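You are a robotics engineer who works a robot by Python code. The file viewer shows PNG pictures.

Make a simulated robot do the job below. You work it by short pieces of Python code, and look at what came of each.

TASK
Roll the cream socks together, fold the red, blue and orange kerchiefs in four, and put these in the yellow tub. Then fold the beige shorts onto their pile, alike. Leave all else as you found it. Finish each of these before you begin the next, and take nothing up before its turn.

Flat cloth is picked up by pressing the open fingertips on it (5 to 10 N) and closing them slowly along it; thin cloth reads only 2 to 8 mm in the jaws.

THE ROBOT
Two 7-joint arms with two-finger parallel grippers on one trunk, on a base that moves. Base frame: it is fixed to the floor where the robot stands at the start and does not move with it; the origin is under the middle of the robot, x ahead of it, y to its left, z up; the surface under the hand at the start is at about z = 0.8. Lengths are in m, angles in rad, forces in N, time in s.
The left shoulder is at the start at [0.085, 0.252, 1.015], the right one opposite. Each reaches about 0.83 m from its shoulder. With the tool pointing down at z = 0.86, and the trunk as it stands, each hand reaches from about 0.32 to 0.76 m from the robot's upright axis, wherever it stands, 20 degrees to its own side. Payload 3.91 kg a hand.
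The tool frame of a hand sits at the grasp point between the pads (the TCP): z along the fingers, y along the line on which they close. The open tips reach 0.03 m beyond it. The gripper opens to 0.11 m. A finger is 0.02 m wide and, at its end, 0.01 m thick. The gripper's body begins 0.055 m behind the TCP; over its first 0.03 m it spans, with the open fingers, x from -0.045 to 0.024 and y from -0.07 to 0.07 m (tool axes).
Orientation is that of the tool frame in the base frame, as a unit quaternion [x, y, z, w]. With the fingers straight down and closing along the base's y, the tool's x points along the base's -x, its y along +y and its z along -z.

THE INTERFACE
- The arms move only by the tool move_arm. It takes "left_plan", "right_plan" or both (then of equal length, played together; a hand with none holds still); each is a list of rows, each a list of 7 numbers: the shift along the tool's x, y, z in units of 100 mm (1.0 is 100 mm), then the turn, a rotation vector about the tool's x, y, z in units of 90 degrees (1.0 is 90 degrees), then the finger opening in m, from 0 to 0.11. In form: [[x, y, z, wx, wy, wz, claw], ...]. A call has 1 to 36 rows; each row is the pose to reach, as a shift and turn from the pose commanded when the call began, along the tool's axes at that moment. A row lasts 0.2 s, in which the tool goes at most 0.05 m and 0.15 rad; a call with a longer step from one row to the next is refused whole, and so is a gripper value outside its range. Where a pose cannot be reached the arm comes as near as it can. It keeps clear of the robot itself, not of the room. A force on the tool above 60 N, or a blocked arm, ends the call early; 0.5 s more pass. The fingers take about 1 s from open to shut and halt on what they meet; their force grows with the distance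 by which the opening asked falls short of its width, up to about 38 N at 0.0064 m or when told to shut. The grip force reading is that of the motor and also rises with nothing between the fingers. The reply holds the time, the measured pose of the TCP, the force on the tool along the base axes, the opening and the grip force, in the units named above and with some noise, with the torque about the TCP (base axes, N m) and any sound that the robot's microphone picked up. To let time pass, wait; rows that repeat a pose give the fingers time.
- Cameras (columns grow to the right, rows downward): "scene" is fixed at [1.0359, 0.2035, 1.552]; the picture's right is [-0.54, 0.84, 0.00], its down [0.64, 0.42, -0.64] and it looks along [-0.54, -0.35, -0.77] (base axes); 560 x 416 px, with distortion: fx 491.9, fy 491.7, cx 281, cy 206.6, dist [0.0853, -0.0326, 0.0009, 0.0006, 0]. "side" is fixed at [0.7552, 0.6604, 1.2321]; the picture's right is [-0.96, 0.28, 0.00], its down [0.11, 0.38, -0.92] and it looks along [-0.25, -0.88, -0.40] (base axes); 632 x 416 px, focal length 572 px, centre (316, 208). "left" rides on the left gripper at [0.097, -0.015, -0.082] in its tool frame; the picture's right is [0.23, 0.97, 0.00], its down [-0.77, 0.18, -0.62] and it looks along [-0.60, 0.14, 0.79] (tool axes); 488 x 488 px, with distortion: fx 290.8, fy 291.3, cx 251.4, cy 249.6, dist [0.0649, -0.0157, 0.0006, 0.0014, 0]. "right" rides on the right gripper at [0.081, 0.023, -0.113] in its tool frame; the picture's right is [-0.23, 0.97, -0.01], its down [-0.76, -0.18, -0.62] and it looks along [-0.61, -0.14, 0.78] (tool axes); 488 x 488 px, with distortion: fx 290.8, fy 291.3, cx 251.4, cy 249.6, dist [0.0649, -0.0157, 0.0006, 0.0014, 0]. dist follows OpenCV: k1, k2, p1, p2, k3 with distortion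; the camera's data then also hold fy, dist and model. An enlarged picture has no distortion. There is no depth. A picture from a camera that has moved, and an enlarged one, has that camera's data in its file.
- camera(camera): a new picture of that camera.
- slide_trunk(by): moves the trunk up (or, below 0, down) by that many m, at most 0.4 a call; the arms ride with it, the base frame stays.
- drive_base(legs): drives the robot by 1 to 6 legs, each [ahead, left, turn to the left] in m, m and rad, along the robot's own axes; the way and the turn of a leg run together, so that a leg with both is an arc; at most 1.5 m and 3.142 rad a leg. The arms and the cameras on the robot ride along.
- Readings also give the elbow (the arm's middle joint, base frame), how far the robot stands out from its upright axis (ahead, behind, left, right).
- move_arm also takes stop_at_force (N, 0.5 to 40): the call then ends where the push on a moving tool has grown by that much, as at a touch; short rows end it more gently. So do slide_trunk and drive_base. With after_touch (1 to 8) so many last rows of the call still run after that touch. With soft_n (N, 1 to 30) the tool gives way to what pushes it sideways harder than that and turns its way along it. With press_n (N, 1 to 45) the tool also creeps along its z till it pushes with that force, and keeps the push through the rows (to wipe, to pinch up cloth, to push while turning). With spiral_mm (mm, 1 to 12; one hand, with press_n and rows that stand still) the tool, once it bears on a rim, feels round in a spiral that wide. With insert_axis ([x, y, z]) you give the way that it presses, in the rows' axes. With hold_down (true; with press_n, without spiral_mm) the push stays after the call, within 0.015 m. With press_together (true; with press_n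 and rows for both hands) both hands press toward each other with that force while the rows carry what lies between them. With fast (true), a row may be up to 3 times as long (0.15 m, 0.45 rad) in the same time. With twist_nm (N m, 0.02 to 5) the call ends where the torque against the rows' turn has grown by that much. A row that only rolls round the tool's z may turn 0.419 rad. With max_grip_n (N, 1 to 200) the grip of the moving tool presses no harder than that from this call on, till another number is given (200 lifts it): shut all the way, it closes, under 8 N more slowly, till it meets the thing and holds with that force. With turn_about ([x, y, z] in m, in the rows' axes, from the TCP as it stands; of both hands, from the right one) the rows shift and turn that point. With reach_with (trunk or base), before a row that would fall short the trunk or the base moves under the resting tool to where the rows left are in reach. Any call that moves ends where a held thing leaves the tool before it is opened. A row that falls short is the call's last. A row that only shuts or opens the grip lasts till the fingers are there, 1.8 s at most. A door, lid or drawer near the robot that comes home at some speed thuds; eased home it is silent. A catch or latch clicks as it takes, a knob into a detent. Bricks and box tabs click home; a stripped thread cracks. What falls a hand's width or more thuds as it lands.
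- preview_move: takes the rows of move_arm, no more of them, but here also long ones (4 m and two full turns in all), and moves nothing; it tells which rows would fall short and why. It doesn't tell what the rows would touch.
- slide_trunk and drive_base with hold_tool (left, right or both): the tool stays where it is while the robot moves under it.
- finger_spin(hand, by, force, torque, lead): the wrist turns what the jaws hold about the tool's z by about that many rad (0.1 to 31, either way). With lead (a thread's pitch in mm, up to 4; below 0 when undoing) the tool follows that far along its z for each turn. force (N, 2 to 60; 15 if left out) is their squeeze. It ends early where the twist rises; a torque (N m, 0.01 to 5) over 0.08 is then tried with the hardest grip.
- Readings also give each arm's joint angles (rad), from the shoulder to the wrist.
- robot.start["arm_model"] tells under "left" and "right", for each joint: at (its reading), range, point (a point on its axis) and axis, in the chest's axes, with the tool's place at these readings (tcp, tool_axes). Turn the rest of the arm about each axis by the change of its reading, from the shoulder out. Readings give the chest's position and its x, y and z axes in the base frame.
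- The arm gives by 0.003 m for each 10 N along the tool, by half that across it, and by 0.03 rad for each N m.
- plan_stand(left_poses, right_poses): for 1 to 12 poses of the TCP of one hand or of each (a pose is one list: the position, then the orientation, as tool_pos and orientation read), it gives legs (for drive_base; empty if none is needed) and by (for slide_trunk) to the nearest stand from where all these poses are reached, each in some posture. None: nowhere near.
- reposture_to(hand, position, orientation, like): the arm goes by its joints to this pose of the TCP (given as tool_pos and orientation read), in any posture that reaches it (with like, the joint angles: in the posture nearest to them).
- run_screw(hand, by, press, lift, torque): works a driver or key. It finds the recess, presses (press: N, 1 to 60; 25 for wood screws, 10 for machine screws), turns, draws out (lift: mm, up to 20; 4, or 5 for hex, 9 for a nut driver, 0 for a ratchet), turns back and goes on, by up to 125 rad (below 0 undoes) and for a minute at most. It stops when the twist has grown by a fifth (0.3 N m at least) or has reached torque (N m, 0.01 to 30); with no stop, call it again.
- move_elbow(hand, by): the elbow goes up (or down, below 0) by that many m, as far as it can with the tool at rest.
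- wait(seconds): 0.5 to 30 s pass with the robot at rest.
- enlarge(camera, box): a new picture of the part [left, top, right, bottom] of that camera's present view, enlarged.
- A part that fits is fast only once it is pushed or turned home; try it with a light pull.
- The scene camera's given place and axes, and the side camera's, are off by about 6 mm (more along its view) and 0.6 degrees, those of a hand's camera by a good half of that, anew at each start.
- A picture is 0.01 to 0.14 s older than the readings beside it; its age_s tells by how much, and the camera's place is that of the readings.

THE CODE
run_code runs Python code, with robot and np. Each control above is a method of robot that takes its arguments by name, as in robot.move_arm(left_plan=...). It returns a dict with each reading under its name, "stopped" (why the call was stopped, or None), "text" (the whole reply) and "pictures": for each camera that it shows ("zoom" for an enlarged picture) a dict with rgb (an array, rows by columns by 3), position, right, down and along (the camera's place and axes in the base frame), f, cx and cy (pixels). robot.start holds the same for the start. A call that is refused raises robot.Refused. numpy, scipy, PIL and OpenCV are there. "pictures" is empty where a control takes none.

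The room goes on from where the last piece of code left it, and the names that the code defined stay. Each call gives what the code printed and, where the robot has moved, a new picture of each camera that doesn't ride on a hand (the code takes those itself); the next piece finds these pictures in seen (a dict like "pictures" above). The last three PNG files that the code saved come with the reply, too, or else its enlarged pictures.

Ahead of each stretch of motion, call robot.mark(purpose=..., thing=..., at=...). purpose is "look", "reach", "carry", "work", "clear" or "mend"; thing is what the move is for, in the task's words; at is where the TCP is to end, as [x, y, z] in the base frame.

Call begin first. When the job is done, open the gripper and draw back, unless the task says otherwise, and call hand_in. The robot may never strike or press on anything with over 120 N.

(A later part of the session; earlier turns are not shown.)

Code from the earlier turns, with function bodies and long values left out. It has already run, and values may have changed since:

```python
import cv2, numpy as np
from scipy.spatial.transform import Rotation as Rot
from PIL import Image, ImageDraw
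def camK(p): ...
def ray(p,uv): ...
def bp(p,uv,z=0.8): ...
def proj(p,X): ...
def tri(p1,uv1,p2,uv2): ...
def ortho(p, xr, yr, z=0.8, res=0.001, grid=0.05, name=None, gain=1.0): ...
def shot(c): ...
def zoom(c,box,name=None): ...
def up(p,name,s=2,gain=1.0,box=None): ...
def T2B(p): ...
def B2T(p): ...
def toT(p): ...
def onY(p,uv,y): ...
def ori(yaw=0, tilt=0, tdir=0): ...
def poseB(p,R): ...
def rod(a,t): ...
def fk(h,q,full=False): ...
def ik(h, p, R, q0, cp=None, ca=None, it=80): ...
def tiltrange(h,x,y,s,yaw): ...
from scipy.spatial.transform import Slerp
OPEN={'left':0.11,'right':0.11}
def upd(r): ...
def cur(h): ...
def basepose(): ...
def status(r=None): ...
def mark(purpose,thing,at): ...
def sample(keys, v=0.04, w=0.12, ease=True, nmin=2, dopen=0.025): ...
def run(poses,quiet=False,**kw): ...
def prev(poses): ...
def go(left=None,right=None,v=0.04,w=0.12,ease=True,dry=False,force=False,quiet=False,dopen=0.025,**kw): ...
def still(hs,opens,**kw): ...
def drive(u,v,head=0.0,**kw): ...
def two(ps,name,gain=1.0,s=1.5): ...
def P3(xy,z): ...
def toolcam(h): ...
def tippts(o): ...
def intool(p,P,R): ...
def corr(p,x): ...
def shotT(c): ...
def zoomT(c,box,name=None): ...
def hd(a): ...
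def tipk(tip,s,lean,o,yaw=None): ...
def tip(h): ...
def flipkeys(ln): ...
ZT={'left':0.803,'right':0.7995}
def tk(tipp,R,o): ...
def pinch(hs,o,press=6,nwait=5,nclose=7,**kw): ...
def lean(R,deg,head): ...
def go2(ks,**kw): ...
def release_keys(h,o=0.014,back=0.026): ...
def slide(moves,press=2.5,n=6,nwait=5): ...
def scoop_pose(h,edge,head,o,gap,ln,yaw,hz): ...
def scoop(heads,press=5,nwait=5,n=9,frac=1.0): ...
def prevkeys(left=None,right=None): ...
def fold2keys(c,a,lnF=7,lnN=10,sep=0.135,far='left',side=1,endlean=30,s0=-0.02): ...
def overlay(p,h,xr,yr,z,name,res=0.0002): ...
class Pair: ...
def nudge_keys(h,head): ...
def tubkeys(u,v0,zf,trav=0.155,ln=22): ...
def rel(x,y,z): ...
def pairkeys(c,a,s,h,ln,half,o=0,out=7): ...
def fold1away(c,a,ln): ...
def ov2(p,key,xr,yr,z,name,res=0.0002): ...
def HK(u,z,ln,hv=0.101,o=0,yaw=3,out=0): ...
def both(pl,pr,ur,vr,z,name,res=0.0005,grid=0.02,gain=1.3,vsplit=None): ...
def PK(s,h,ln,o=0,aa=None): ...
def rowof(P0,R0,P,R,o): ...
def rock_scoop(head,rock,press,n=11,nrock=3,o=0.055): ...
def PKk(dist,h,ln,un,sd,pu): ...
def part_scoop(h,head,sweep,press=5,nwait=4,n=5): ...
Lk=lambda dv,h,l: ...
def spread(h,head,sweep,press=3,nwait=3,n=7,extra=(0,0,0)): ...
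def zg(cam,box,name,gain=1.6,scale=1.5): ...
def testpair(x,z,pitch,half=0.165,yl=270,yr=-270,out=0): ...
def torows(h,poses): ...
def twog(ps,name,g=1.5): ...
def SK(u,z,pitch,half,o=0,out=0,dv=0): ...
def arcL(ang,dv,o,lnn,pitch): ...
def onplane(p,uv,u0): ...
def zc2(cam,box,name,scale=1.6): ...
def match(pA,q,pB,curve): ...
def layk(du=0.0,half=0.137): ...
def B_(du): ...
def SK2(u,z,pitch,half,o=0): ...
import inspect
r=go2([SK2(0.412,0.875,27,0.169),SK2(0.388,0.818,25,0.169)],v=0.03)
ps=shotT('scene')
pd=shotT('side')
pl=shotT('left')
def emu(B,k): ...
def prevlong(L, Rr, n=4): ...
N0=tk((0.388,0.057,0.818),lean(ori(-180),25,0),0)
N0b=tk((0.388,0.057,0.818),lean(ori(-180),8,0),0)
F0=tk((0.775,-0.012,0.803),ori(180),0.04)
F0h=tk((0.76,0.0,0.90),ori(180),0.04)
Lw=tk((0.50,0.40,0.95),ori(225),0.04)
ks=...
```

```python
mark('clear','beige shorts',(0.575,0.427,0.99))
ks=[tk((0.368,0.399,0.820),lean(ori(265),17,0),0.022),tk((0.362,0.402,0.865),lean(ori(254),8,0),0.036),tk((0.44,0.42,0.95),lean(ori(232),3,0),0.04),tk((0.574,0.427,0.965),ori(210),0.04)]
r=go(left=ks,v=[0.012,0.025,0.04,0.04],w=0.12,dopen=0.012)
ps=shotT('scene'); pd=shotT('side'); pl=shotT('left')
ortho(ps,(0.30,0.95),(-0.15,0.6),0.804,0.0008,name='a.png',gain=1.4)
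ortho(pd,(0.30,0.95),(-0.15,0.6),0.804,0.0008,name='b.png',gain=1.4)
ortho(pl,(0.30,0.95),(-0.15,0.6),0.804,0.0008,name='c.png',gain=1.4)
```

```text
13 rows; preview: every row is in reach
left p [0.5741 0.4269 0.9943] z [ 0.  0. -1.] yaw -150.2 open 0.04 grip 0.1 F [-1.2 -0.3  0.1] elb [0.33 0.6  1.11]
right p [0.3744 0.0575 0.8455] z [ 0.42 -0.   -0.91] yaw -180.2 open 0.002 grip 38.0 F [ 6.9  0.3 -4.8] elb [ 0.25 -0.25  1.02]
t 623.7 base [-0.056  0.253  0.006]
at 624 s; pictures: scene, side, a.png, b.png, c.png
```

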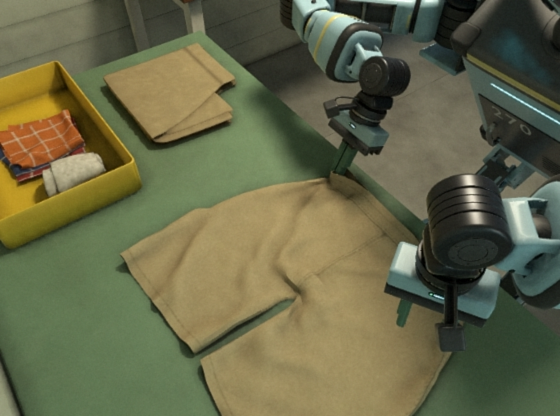

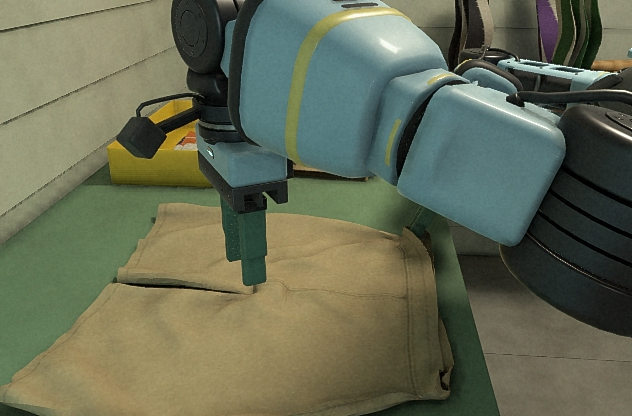

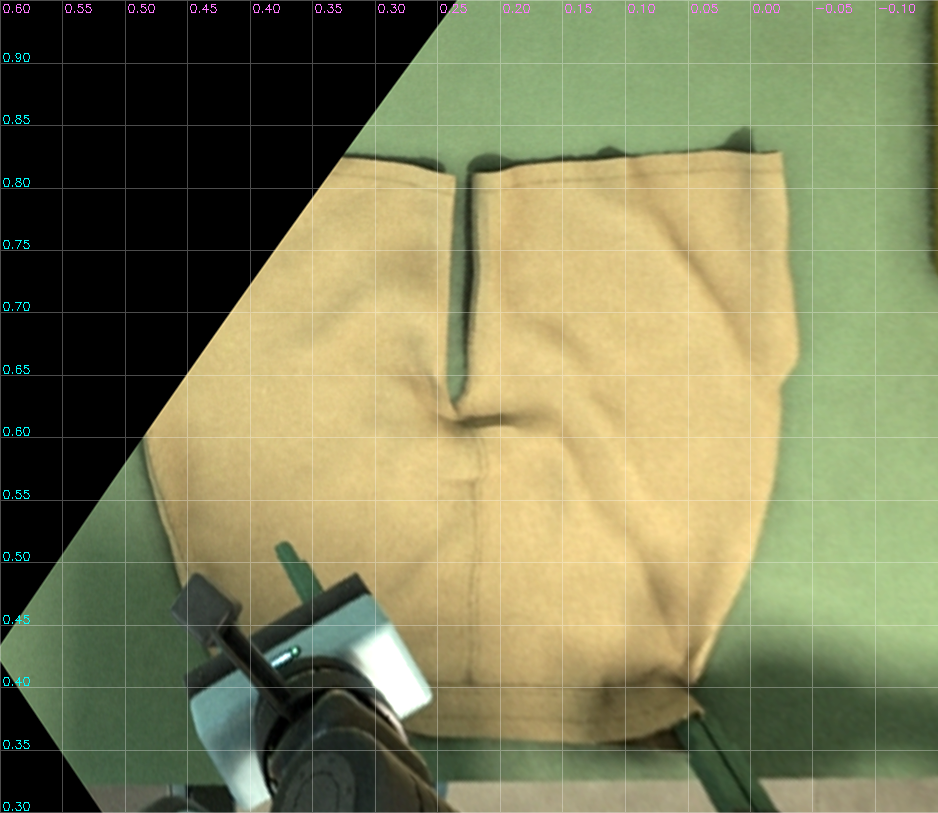

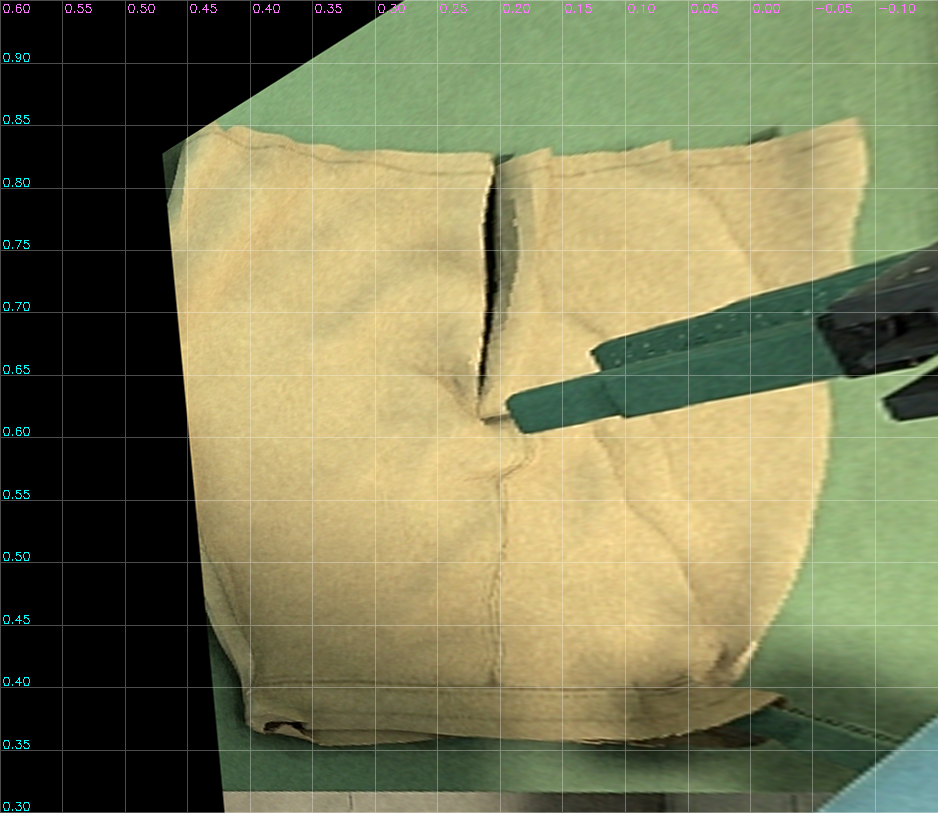

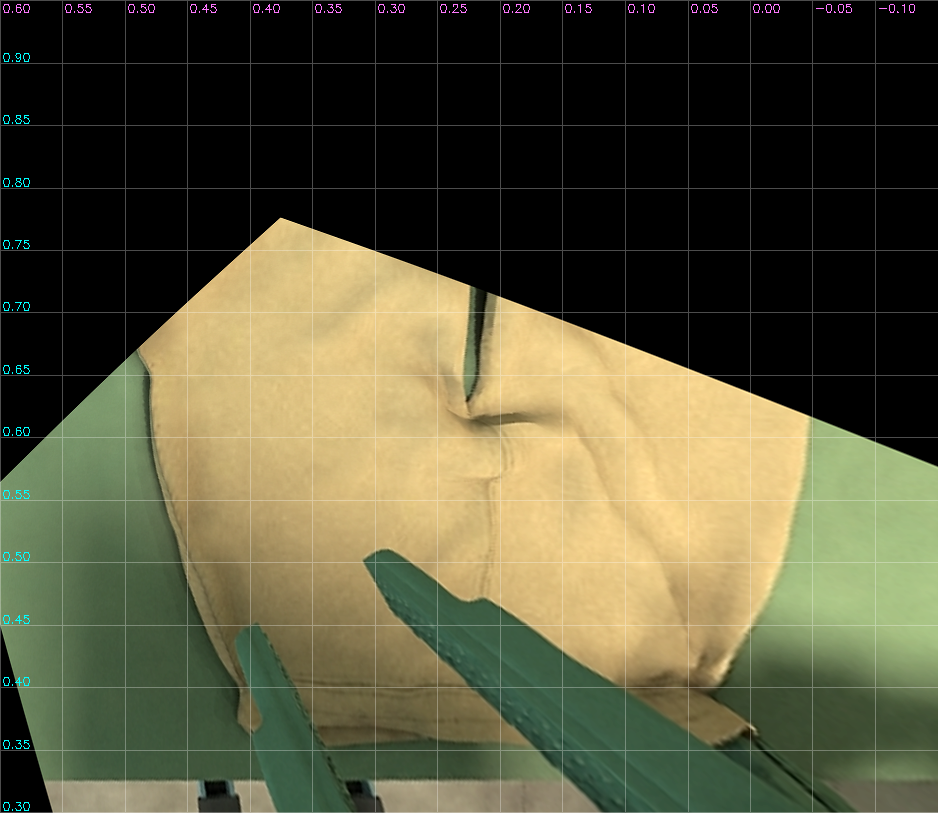

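```python
def rigid(B,pa,pb,dth):
    Rz=Rot.from_euler('z',dth,degrees=True); q=Rz.apply(np.array([B[0]-pa[0],B[1]-pa[1],0]))
    return (pb[0]+q[0],pb[1]+q[1],B[2]+dth)
def foldtest(B0,dth,y1=-80,y3=-25,lnn=8,n2v=0.365):
    n1=tk((0.392,0.085,0.885),lean(ori(y1),5,0),0); f1=tk((0.755,0.125,1.01),lean(ori(180),15,-20),0)
    B1=rigid(B0,(0.392,0.085),(0.392,n2v),dth)
    n3=tk((0.385,0.40,0.825),lean(ori(y3),lnn,90),0); f3=tk((0.775,0.485,0.825),lean(ori(180),15,90),0)
    t=prevlong([emu(B0,F0h),emu(B0,F0),emu(B0,f1),emu(B1,f3)],[emu(B0,N0),emu(B0,N0),emu(B0,n1),emu(B1,n3)],n=6)
    print(B0,dth,np.round(B1,3),t[:420].replace('\n',' | '))
for B0 in [(0.06,0.20,-30),(0.07,0.22,-33),(0.08,0.25,-38)]:
    for dth in (-17,-10): foldtest(B0,dth)
```

```text
(0.06, 0.2, -30) -17 [  0.108   0.572 -47.   ] every row is in reach
(0.06, 0.2, -30) -10 [  0.085   0.536 -40.   ] every row is in reach
(0.07, 0.22, -33) -17 [  0.124   0.588 -50.   ] every row is in reach
(0.07, 0.22, -33) -10 [  0.098   0.554 -43.   ] every row is in reach
(0.08, 0.25, -38) -17 [  0.142   0.614 -55.   ] every row is in reach
(0.08, 0.25, -38) -10 [  0.113   0.582 -48.   ] every row is in reach
at 624 s; pictures: scene, side
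```

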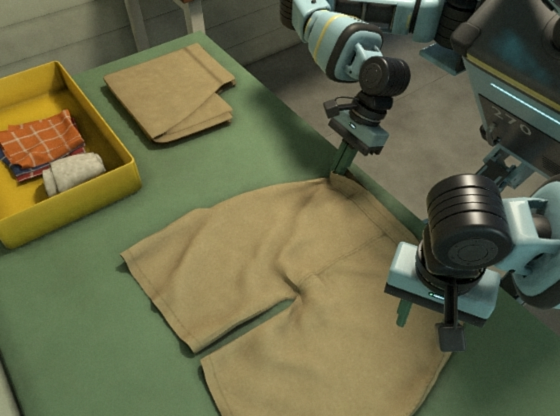

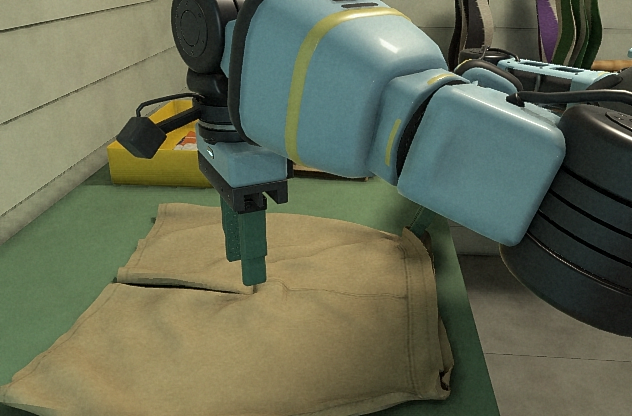

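```python
def foldtest2(B0,dv,dth=0,y1=-85,y3=-10,lnn=10):
    a=0.228-dv/2
    n1=tk((0.392,a,0.93),lean(ori(y1),5,90),0); f1=tk((0.76,0.135,1.01),lean(ori(180),15,-20),0)
    B1=rigid(B0,(0.392,a),(0.392,a+dv),dth)
    n3=tk((0.385,0.40,0.825),lean(ori(y3),lnn,90),0); f3=tk((0.775,0.485,0.825),lean(ori(180),15,90),0)
    t=prevlong([emu(B0,F0h),emu(B0,F0),emu(B0,f1),emu(B1,f3)],[emu(B0,N0),emu(B0,N0),emu(B0,n1),emu(B1,n3)],n=6)
    print(B0,dv,dth,np.round(B1,3),t[:420].replace('\n',' | '))
for B0 in [(0.06,0.20,-30),(0.07,0.24,-35)]:
    for dv,dth in ((0.18,0),(0.22,0),(0.22,-8)): foldtest2(B0,dv,dth)
```

```text
(0.06, 0.2, -30) 0.18 0 [  0.06   0.38 -30.  ] every row is in reach
(0.06, 0.2, -30) 0.22 0 [  0.06   0.42 -30.  ] every row is in reach
(0.06, 0.2, -30) 0.22 -8 [  0.075   0.465 -38.   ] every row is in reach
(0.07, 0.24, -35) 0.18 0 [  0.07   0.42 -35.  ] right hand would fall short: row 21 (row 21: the arm would meet the robot's body; short by 0.003 m and 0.035 rad; another posture of the arm reaches the last pose; with reach_with the robot looks for a place from which the rows are in reach)
(0.07, 0.24, -35) 0.22 0 [  0.07   0.46 -35.  ] every row is in reach
(0.07, 0.24, -35) 0.22 -8 [  0.09    0.504 -43.   ] every row is in reach
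at 624 s; pictures: scene, side
```

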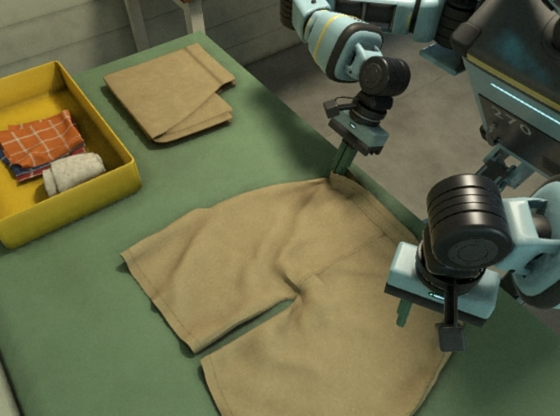

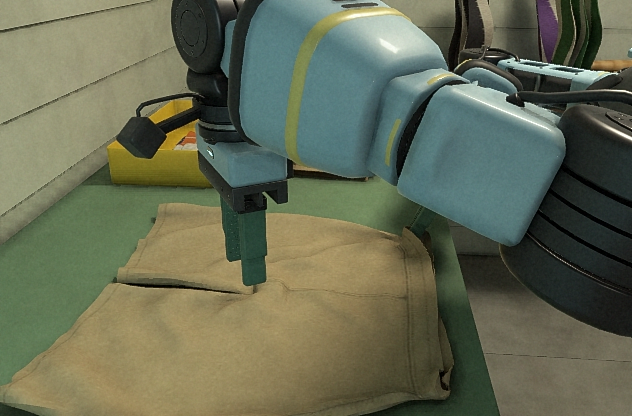

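```python
mark('reach','beige shorts',(0.70,0.04,0.99))
r=drive(0.062,0.20,np.radians(-30),hold_tool='right')
ps=shotT('scene'); pd=shotT('side'); pl=shotT('left')
ortho(ps,(0.30,0.95),(-0.15,0.6),0.804,0.0008,name='a.png',gain=1.4)
Image.fromarray(np.clip(pl['rgb']*1.1,0,255).astype(np.uint8)).resize((976,976),Image.LANCZOS).save('b.png')
ortho(pl,(0.55,0.95),(-0.15,0.3),0.804,0.0005,name='c.png',gain=1.2)
```

```text
left p [0.6923 0.0377 0.9944] z [ 0.  0. -1.] yaw -179.9 open 0.04 grip 0.0 F [-1.2  0.4 -0.3] elb [0.57 0.31 1.11]
right p [0.373  0.0603 0.8455] z [ 0.42  0.   -0.91] yaw -179.4 open 0.002 grip 38.1 F [ 6.6 -3.4 -4.5] elb [ 0.29 -0.25  1.02]
t 628.3 base [ 0.057  0.201 -0.512]
at 628 s; pictures: scene, side, a.png, b.png, c.png
```

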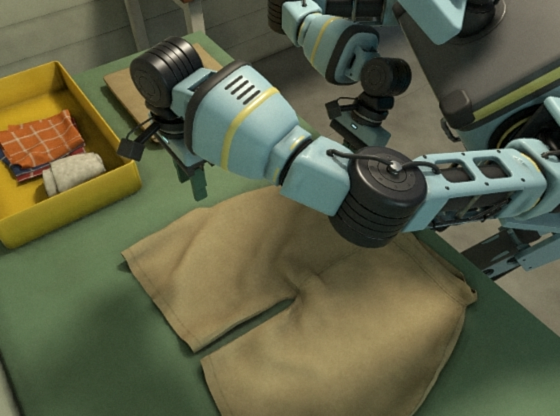

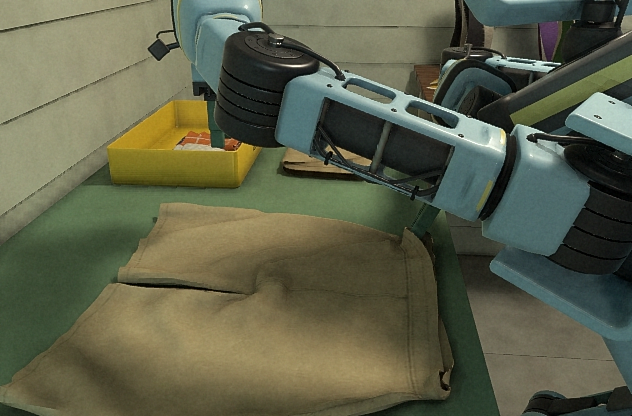

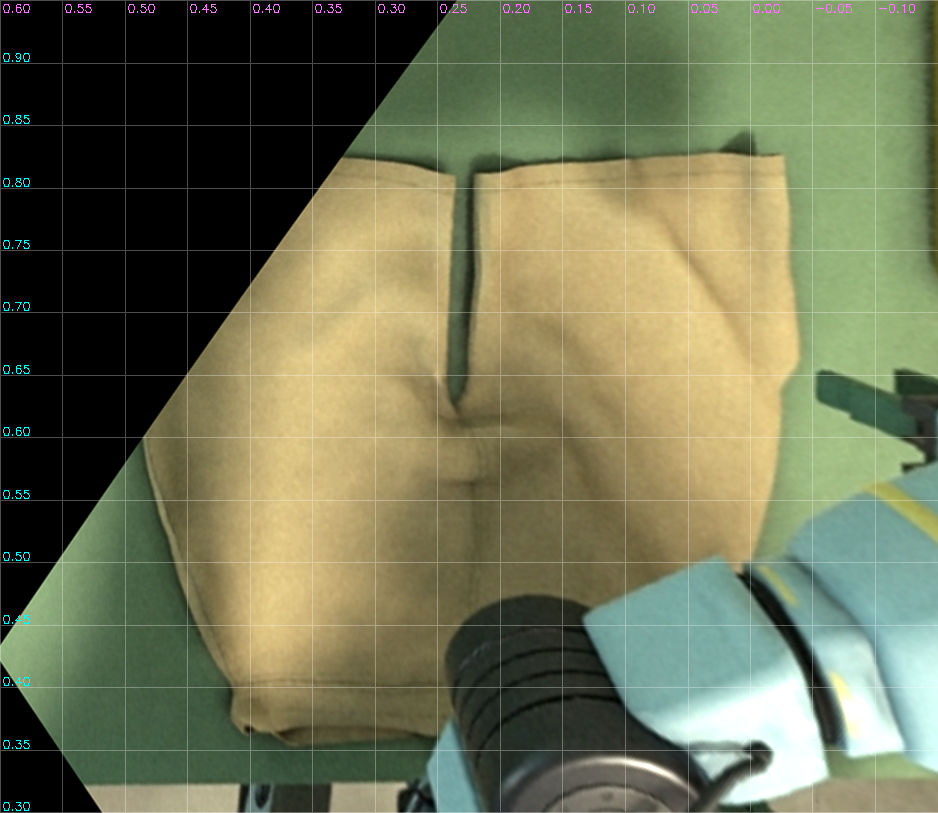

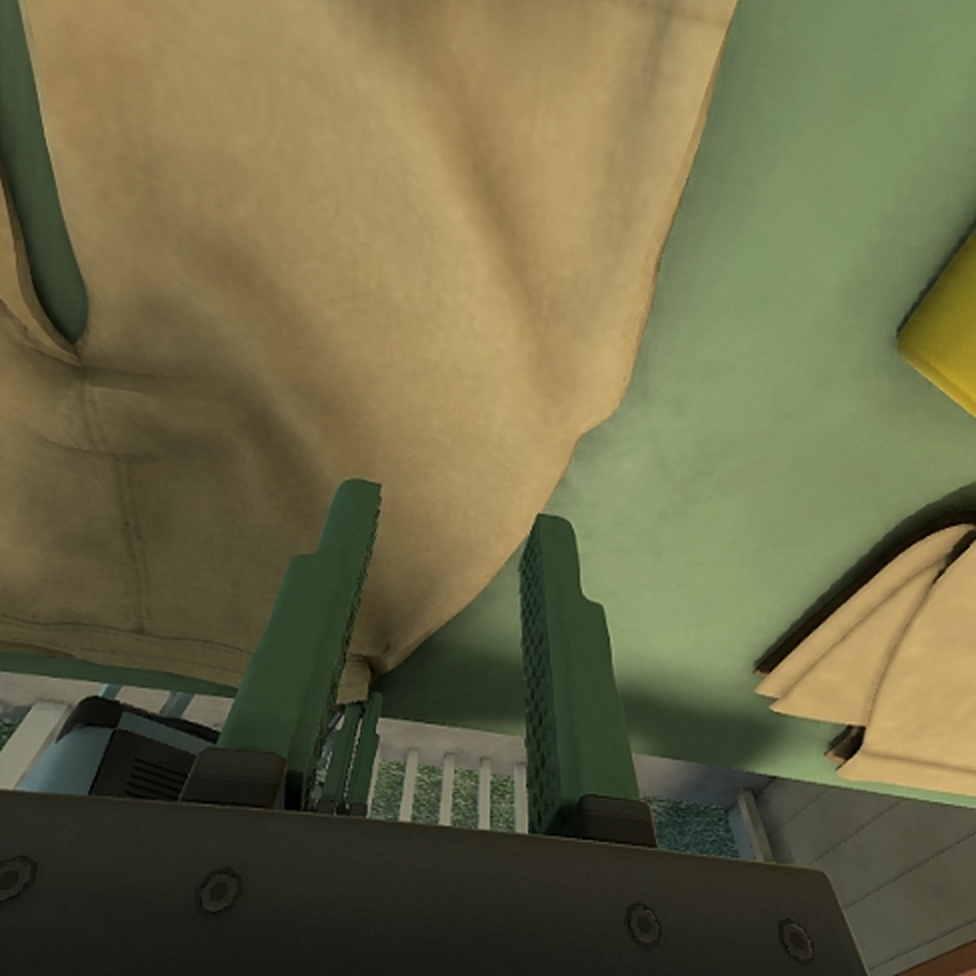

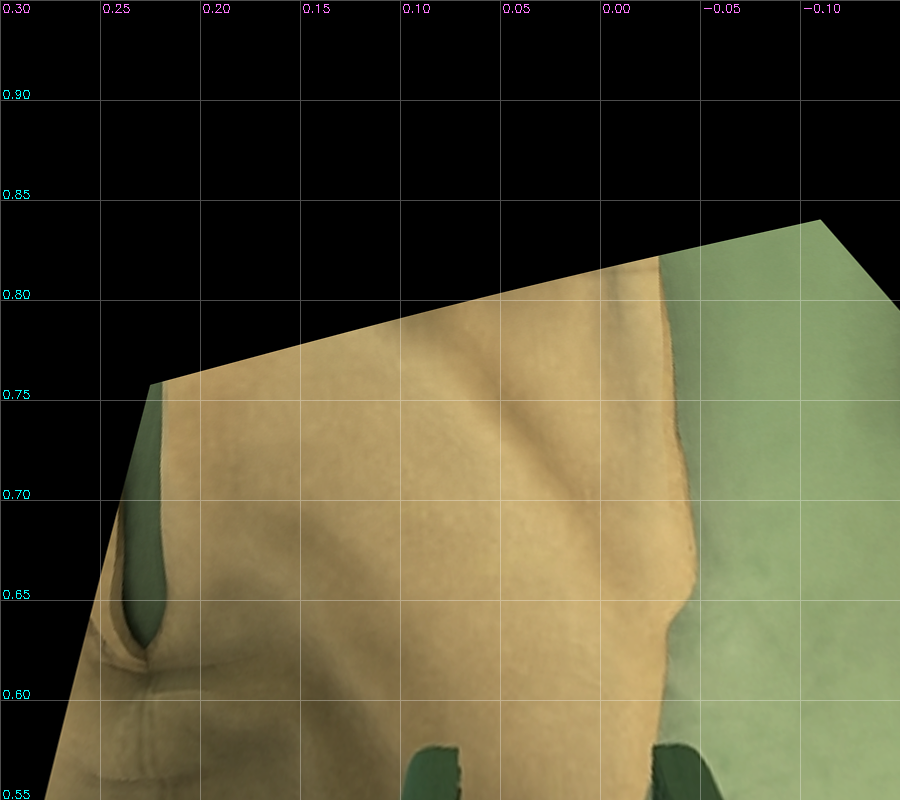

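```python
E=(0.772,-0.034)
mark('reach','beige shorts',(0.772,-0.023,0.835))
r=go(left=[scoop_pose('left',(0.765,-0.03),90,0.04,0.008,1.5,180,0.075),scoop_pose('left',E,90,0.04,0.008,1.5,180,0.026)],v=[0.04,0.025])
pl=shotT('left'); ps=shotT('scene')
Image.fromarray(np.clip(pl['rgb']*1.1,0,255).astype(np.uint8)).resize((976,976),Image.LANCZOS).save('a.png')
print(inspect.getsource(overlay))
overlay(pl,'left',(0.70,0.86),(-0.10,0.06),0.806,'b.png')
zg('scene',[100,170,240,290],'c.png',gain=1.5,scale=1.4)
```

```text
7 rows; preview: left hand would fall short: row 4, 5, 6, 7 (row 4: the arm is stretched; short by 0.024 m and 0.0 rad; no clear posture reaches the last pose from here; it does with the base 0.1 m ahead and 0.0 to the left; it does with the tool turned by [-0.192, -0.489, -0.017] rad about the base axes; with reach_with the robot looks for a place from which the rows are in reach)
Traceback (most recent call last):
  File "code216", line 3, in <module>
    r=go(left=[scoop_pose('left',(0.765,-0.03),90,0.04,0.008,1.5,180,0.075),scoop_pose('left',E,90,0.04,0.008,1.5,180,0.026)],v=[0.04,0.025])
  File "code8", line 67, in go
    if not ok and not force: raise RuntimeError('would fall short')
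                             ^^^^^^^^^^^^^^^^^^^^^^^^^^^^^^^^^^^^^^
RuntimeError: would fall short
at 628 s; pictures: scene, side
```

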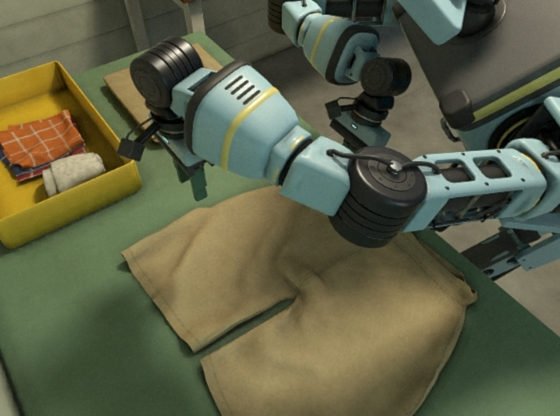

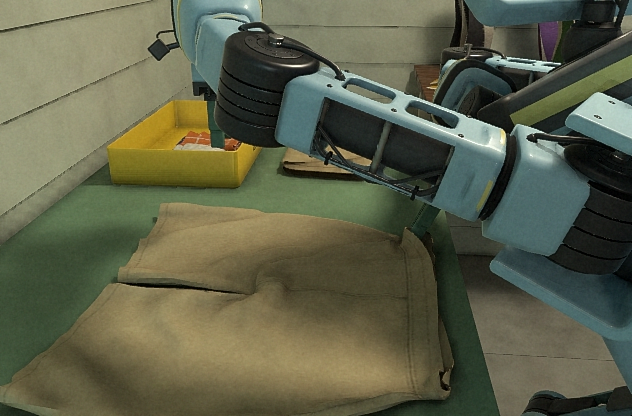

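```python
def FP(u,hz,pitch,o=0.04,ve=-0.035):
    return tk((u,ve-0.008+o/2,ZT['left']+hz),lean(ori(180,1,90),pitch,0),o)
for u,p in ((0.765,4),(0.765,7),(0.755,3),(0.755,5),(0.745,2),(0.775,10)):
    print(u,p); go(left=[FP(u-0.005,0.07,p),FP(u,0.026,p),FP(u,-0.004,p)],v=[0.04,0.025,0.02],dry=True)
```

```text
0.765 4
8 rows; preview: every row is in reach
0.765 7
8 rows; preview: every row is in reach
0.755 3
8 rows; preview: every row is in reach
0.755 5
8 rows; preview: every row is in reach
0.745 2
8 rows; preview: every row is in reach
0.775 10
9 rows; preview: every row is in reach
at 628 s; pictures: scene, side
```

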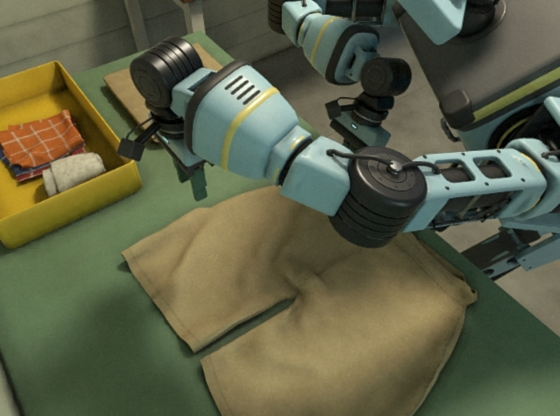

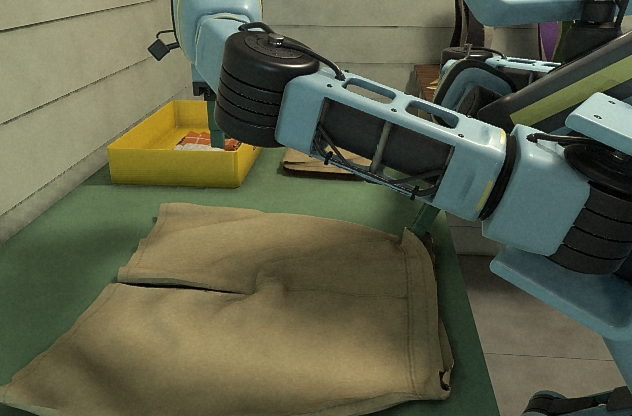

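```python
mark('reach','beige shorts',(0.76,-0.023,0.835))
r=go(left=[FP(0.755,0.07,5),FP(0.763,0.022,5)],v=[0.04,0.025])
pl=shotT('left'); ps=shotT('scene')
Image.fromarray(np.clip(pl['rgb']*1.1,0,255).astype(np.uint8)).resize((976,976),Image.LANCZOS).save('a.png')
overlay(pl,'left',(0.68,0.84),(-0.10,0.06),0.806,'b.png')
zg('scene',[100,170,240,290],'c.png',gain=1.5,scale=1.4)
```

```text
7 rows; preview: every row is in reach
left p [ 0.7605 -0.0229  0.855 ] z [ 0.08  0.01 -1.  ] yaw -180.2 open 0.04 grip 0.0 F [-1.1  0.4  0.1] elb [0.55 0.21 1.03]
right p [0.3728 0.0604 0.8457] z [ 0.42  0.   -0.91] yaw -179.4 open 0.002 grip 38.0 F [ 6.5 -3.1 -4.5] elb [ 0.29 -0.25  1.02]
t 630.1 base [ 0.057  0.201 -0.512]
at 630 s; pictures: scene, side, a.png, b.png, c.png
```

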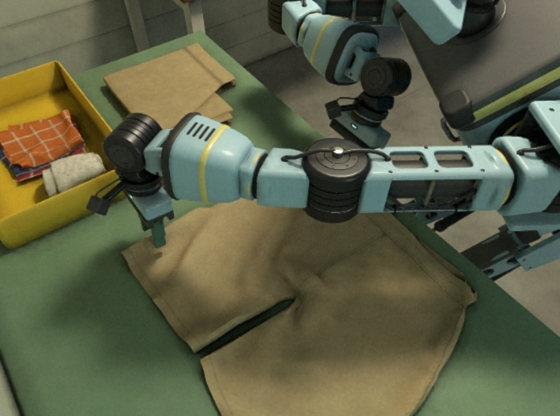

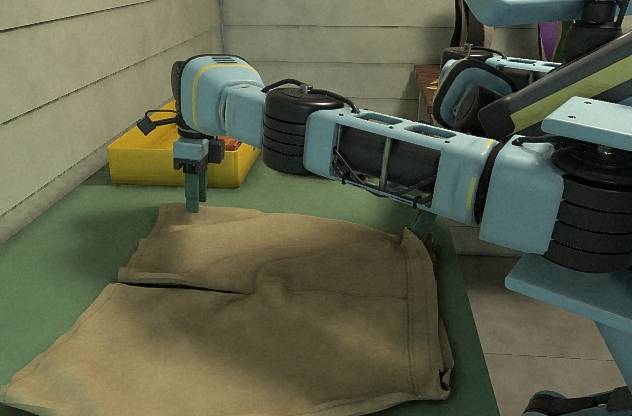

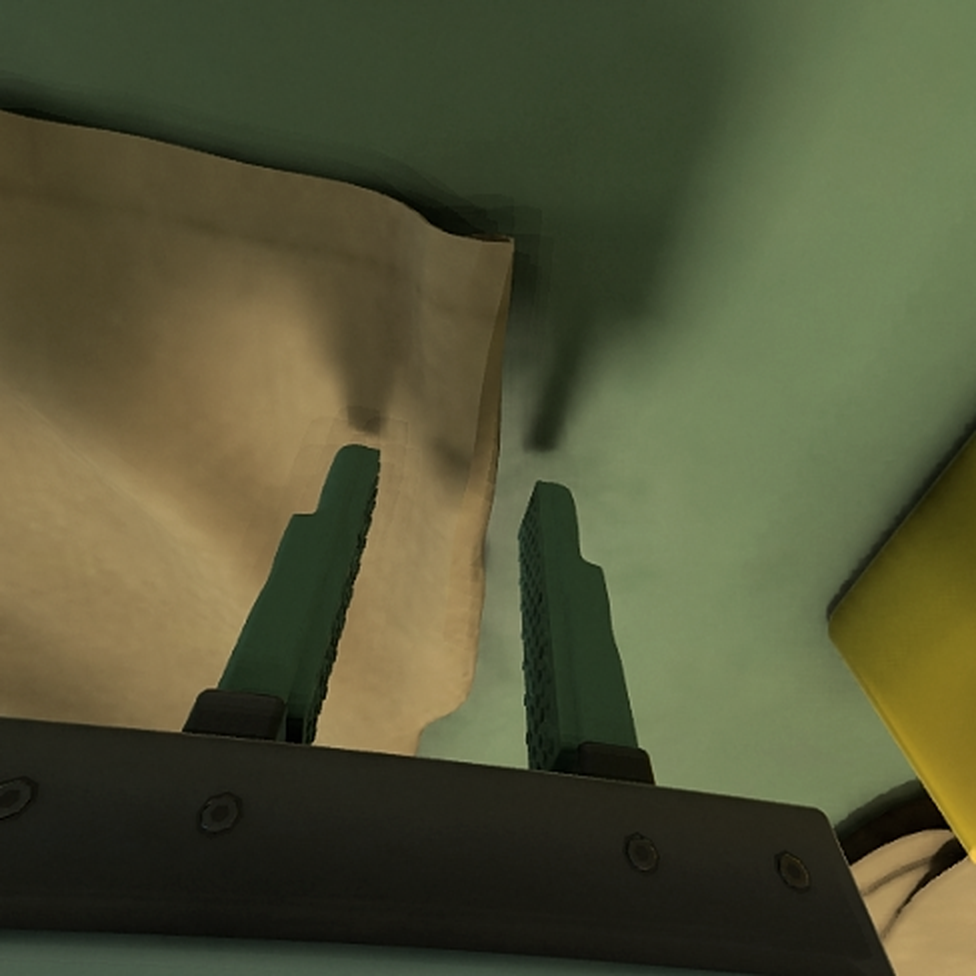

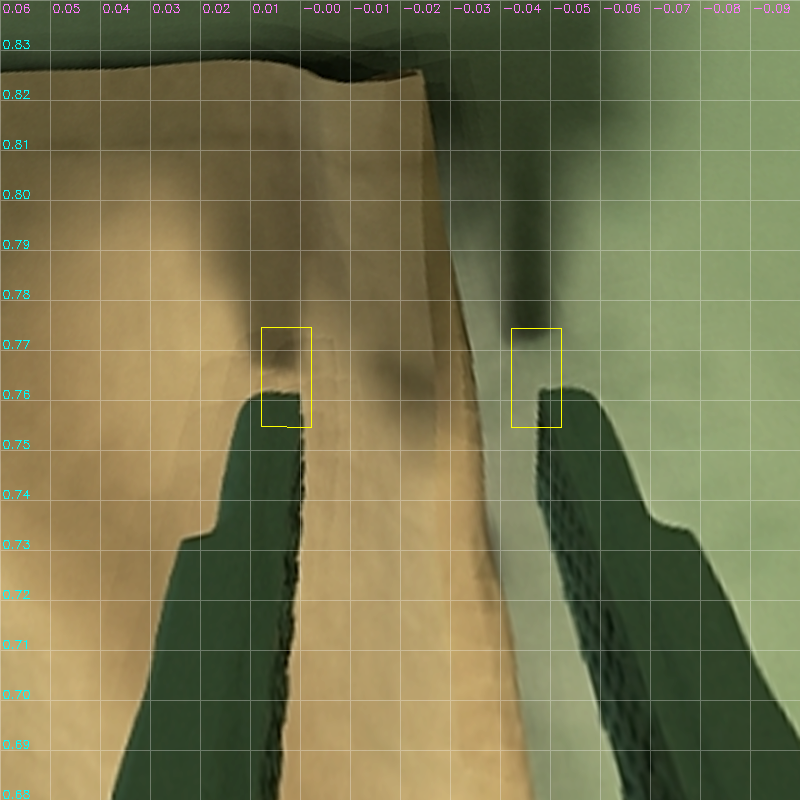

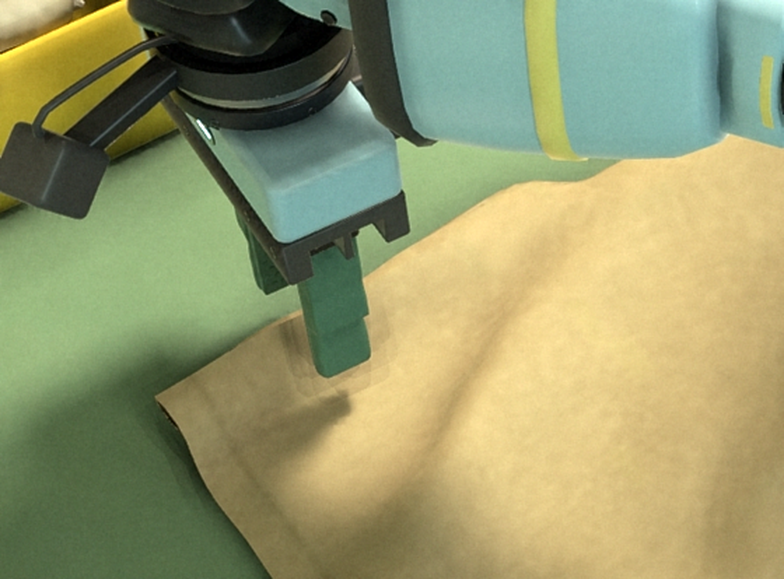

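```python
r=go(left=[FP(0.763,0.004,5,ve=-0.038)],v=0.012)
r=scoop({'left':90},press=6)
pl=shotT('left'); ps=shotT('scene')
Image.fromarray(np.clip(pl['rgb']*1.3,0,255).astype(np.uint8)).resize((976,976),Image.LANCZOS).save('a.png')
zg('scene',[100,170,240,290],'c.png',gain=1.5,scale=1.4)
```

```text
4 rows; preview: every row is in reach
left p [ 0.7601 -0.0267  0.8368] z [ 0.09  0.02 -1.  ] yaw -179.5 open 0.04 grip 0.1 F [-1.6  0.2  0.3] elb [0.54 0.2  1.02]
right p [0.3727 0.0605 0.8457] z [ 0.42  0.   -0.91] yaw -179.4 open 0.002 grip 38.1 F [ 6.5 -3.5 -4.6] elb [ 0.29 -0.25  1.02]
t 631.2 base [ 0.057  0.201 -0.512]
left p [ 0.7595 -0.0076  0.835 ] z [ 0.09  0.02 -1.  ] yaw -179.6 open 0.0043 grip 7.5 F [-1.6 -1.5  5.1] elb [0.56 0.24 1.03]
right p [0.3724 0.0605 0.8458] z [ 0.42  0.   -0.91] yaw -179.4 open 0.002 grip 38.7 F [ 6.4 -3.3 -4.6] elb [ 0.29 -0.25  1.02]
t 634.4 base [ 0.057  0.201 -0.512]
at 634 s; pictures: scene, side, a.png, c.png
```

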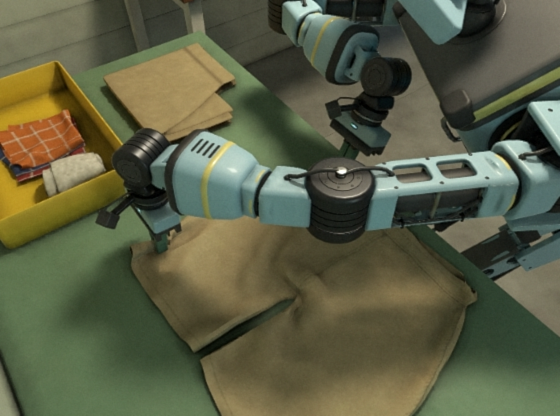

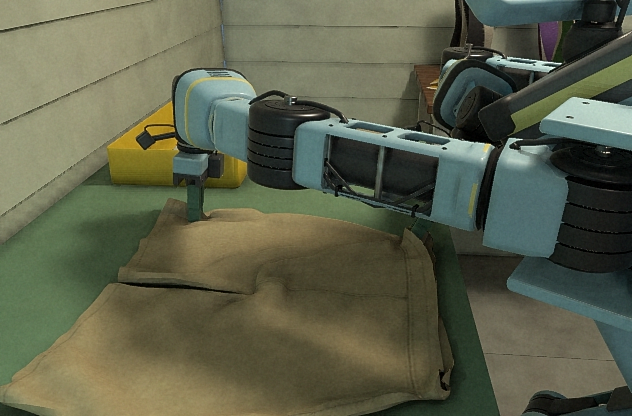

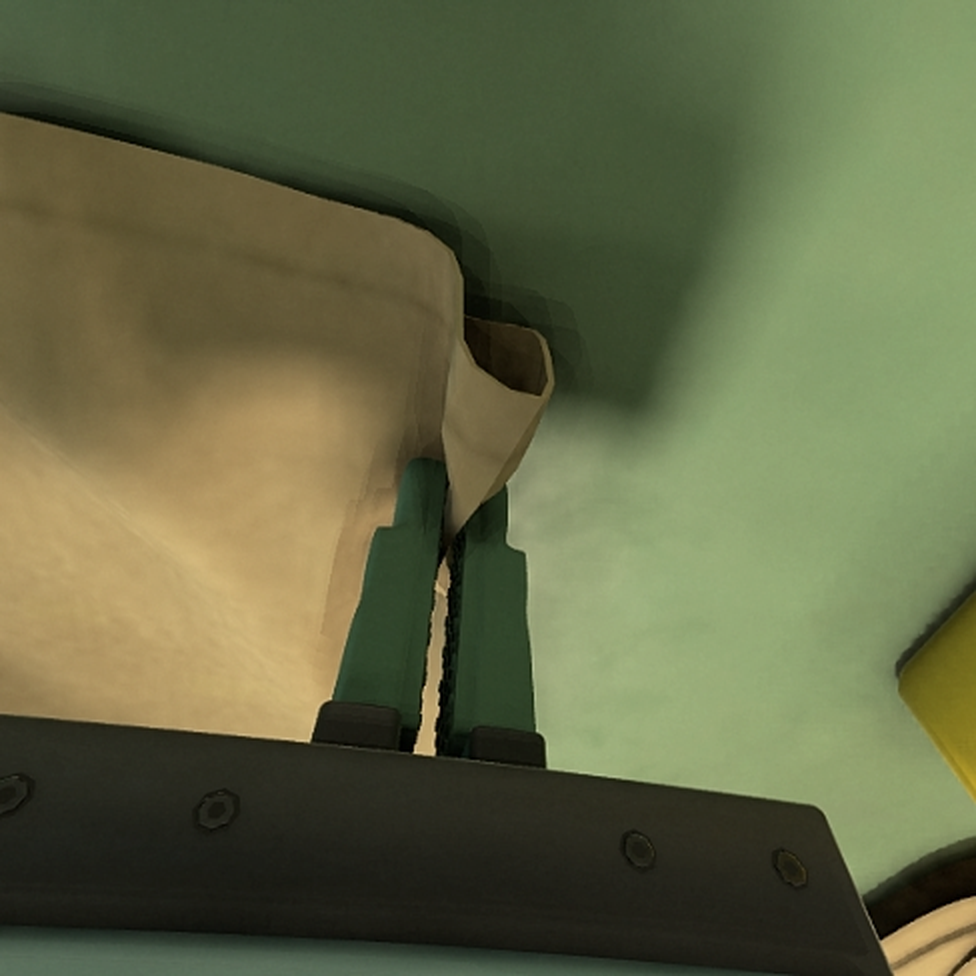

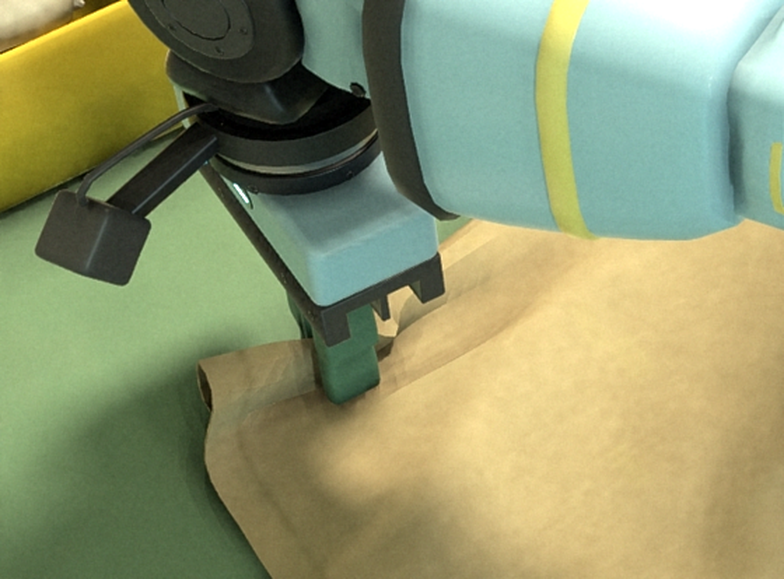

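```python
mark('work','beige shorts',(0.575,0.13,0.99))
Ls=[tk((0.762,0.035,0.895),lean(ori(180),10,-10),0),tk((0.762,0.132,1.0),lean(ori(180),15,-10),0)]
Rs=[tk((0.389,0.085,0.872),lean(ori(-138),15,10),0),tk((0.392,0.13,0.925),lean(ori(-88),7,60),0)]
r=go(left=Ls,right=Rs,v=0.03,w=0.135)
pl=shotT('left'); ps=shotT('scene'); pd=shotT('side')
Image.fromarray(np.clip(ps['rgb']*1.3,0,255).astype(np.uint8)).resize((1120,832),Image.LANCZOS).save('a.png')
Image.fromarray(np.clip(pd['rgb']*1.3,0,255).astype(np.uint8)).resize((1264,832),Image.LANCZOS).save('b.png')
```

```text
14 rows; preview: every row is in reach
left p [0.7561 0.1336 1.0265] z [ 0.25 -0.04 -0.97] yaw -180.4 open 0.0025 grip 37.9 F [-1.8  0.6 -0.9] elb [0.57 0.4  1.12]
right p [0.3908 0.1268 0.954 ] z [ 0.06  0.11 -0.99] yaw -88.2 open 0.002 grip 38.0 F [ 3.4 -1.7 -3.3] elb [ 0.31 -0.19  1.08]
t 637.7 base [ 0.057  0.201 -0.512]
at 639 s; pictures: scene, side, a.png, b.png
```

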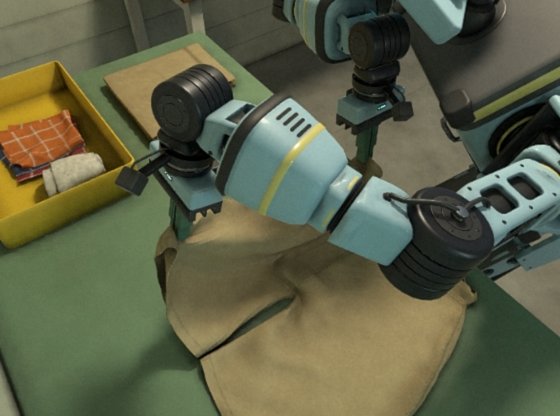

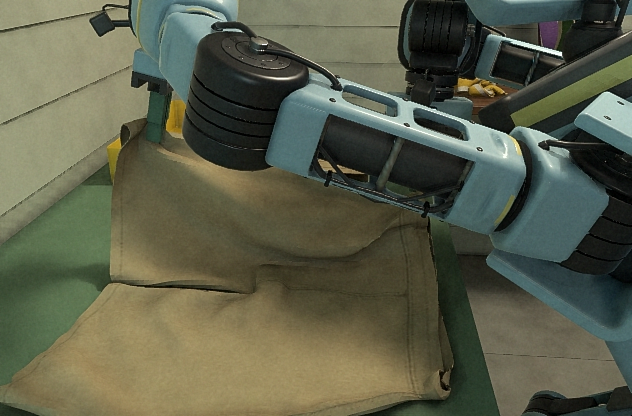

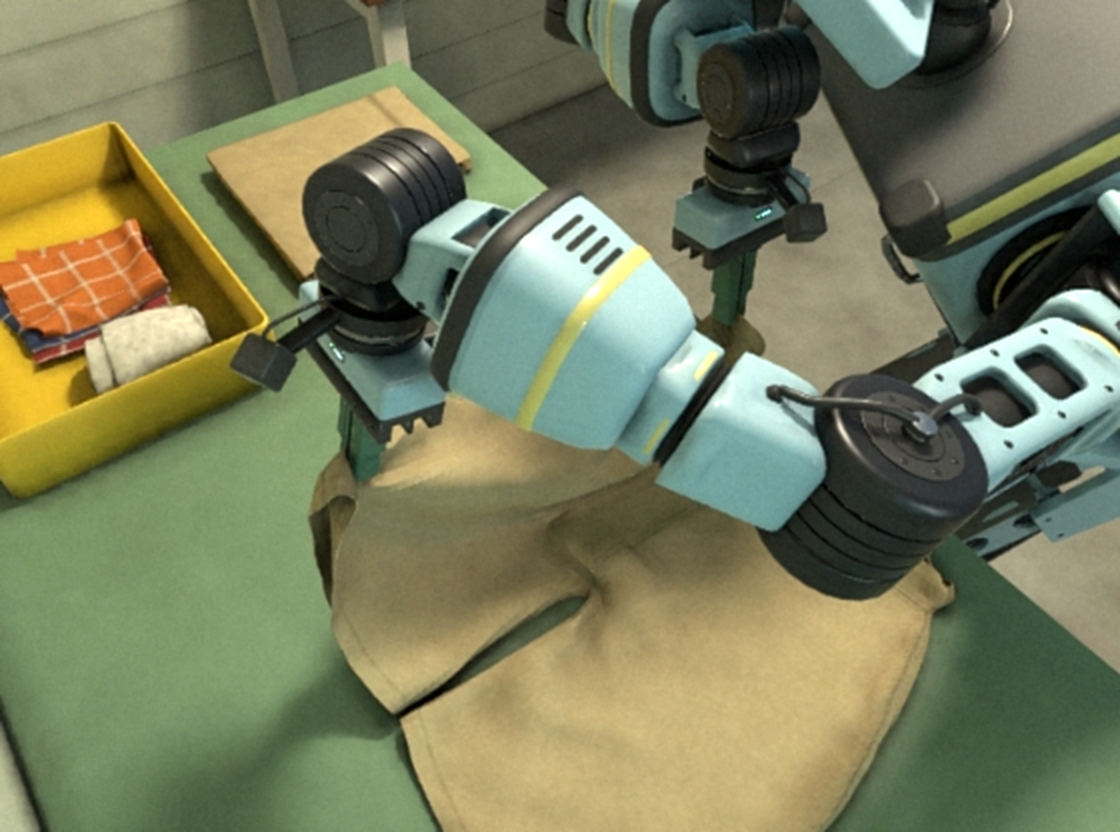

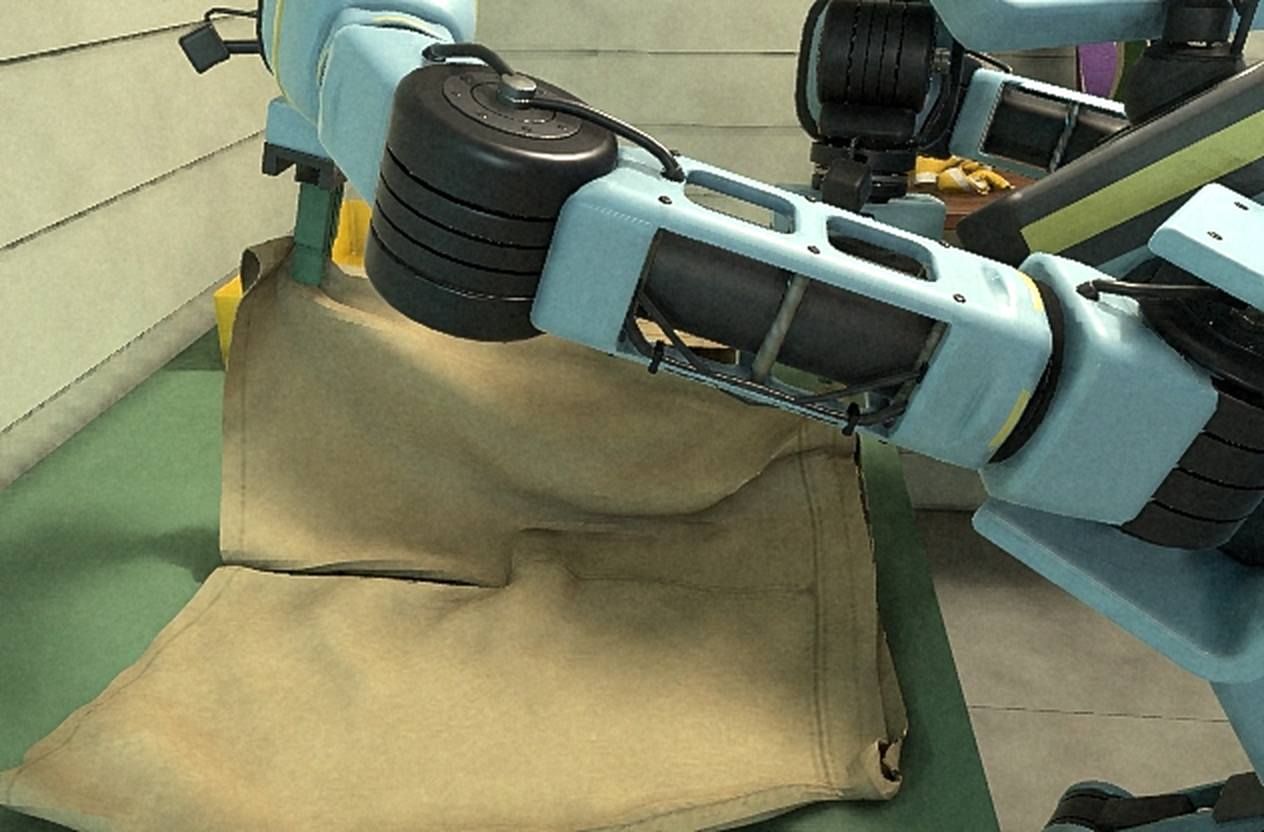

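```python
bu,bv,a=basepose(); pn=tip('right')
B1=rigid((bu,bv,np.degrees(a)),pn[:2],(pn[0]-0.002,pn[1]+0.195),-6); print(B1)
mark('work','beige shorts',(0.575,0.31,0.99))
r=drive(B1[0],B1[1],np.radians(B1[2]))
print(tip('left'),tip('right'))
pl=shotT('left'); ps=shotT('scene'); pd=shotT('side'); pr=shotT('right')
Image.fromarray(np.clip(ps['rgb']*1.3,0,255).astype(np.uint8)).resize((1120,832),Image.LANCZOS).save('a.png')
Image.fromarray(np.clip(np.hstack([pl['rgb'],pr['rgb']])*1.2,0,255).astype(np.uint8)).resize((1464,732),Image.LANCZOS).save('b.png')
ortho(pl,(0.30,0.95),(0.0,0.65),0.806,0.0008,name='c.png',gain=1.3)
```

```text
(np.float64(0.06450296452544435), np.float64(0.4304975343535238), np.float64(-35.36408700045469))
left p [0.7523 0.2902 1.026 ] z [ 0.25 -0.06 -0.97] yaw -186.3 open 0.0025 grip 38.3 F [-1.7  0.1 -0.9] elb [0.6  0.58 1.12]
right p [0.3883 0.3223 0.955 ] z [ 0.07  0.1  -0.99] yaw -94.2 open 0.002 grip 38.4 F [ 3.2 -2.4 -3. ] elb [0.28 0.02 1.08]
t 641.2 base [ 0.065  0.428 -0.619]
[0.7596822  0.28831192 0.99698883] [0.39037518 0.32535331 0.92523082]
at 642 s; pictures: scene, side, a.png, b.png, c.png
```

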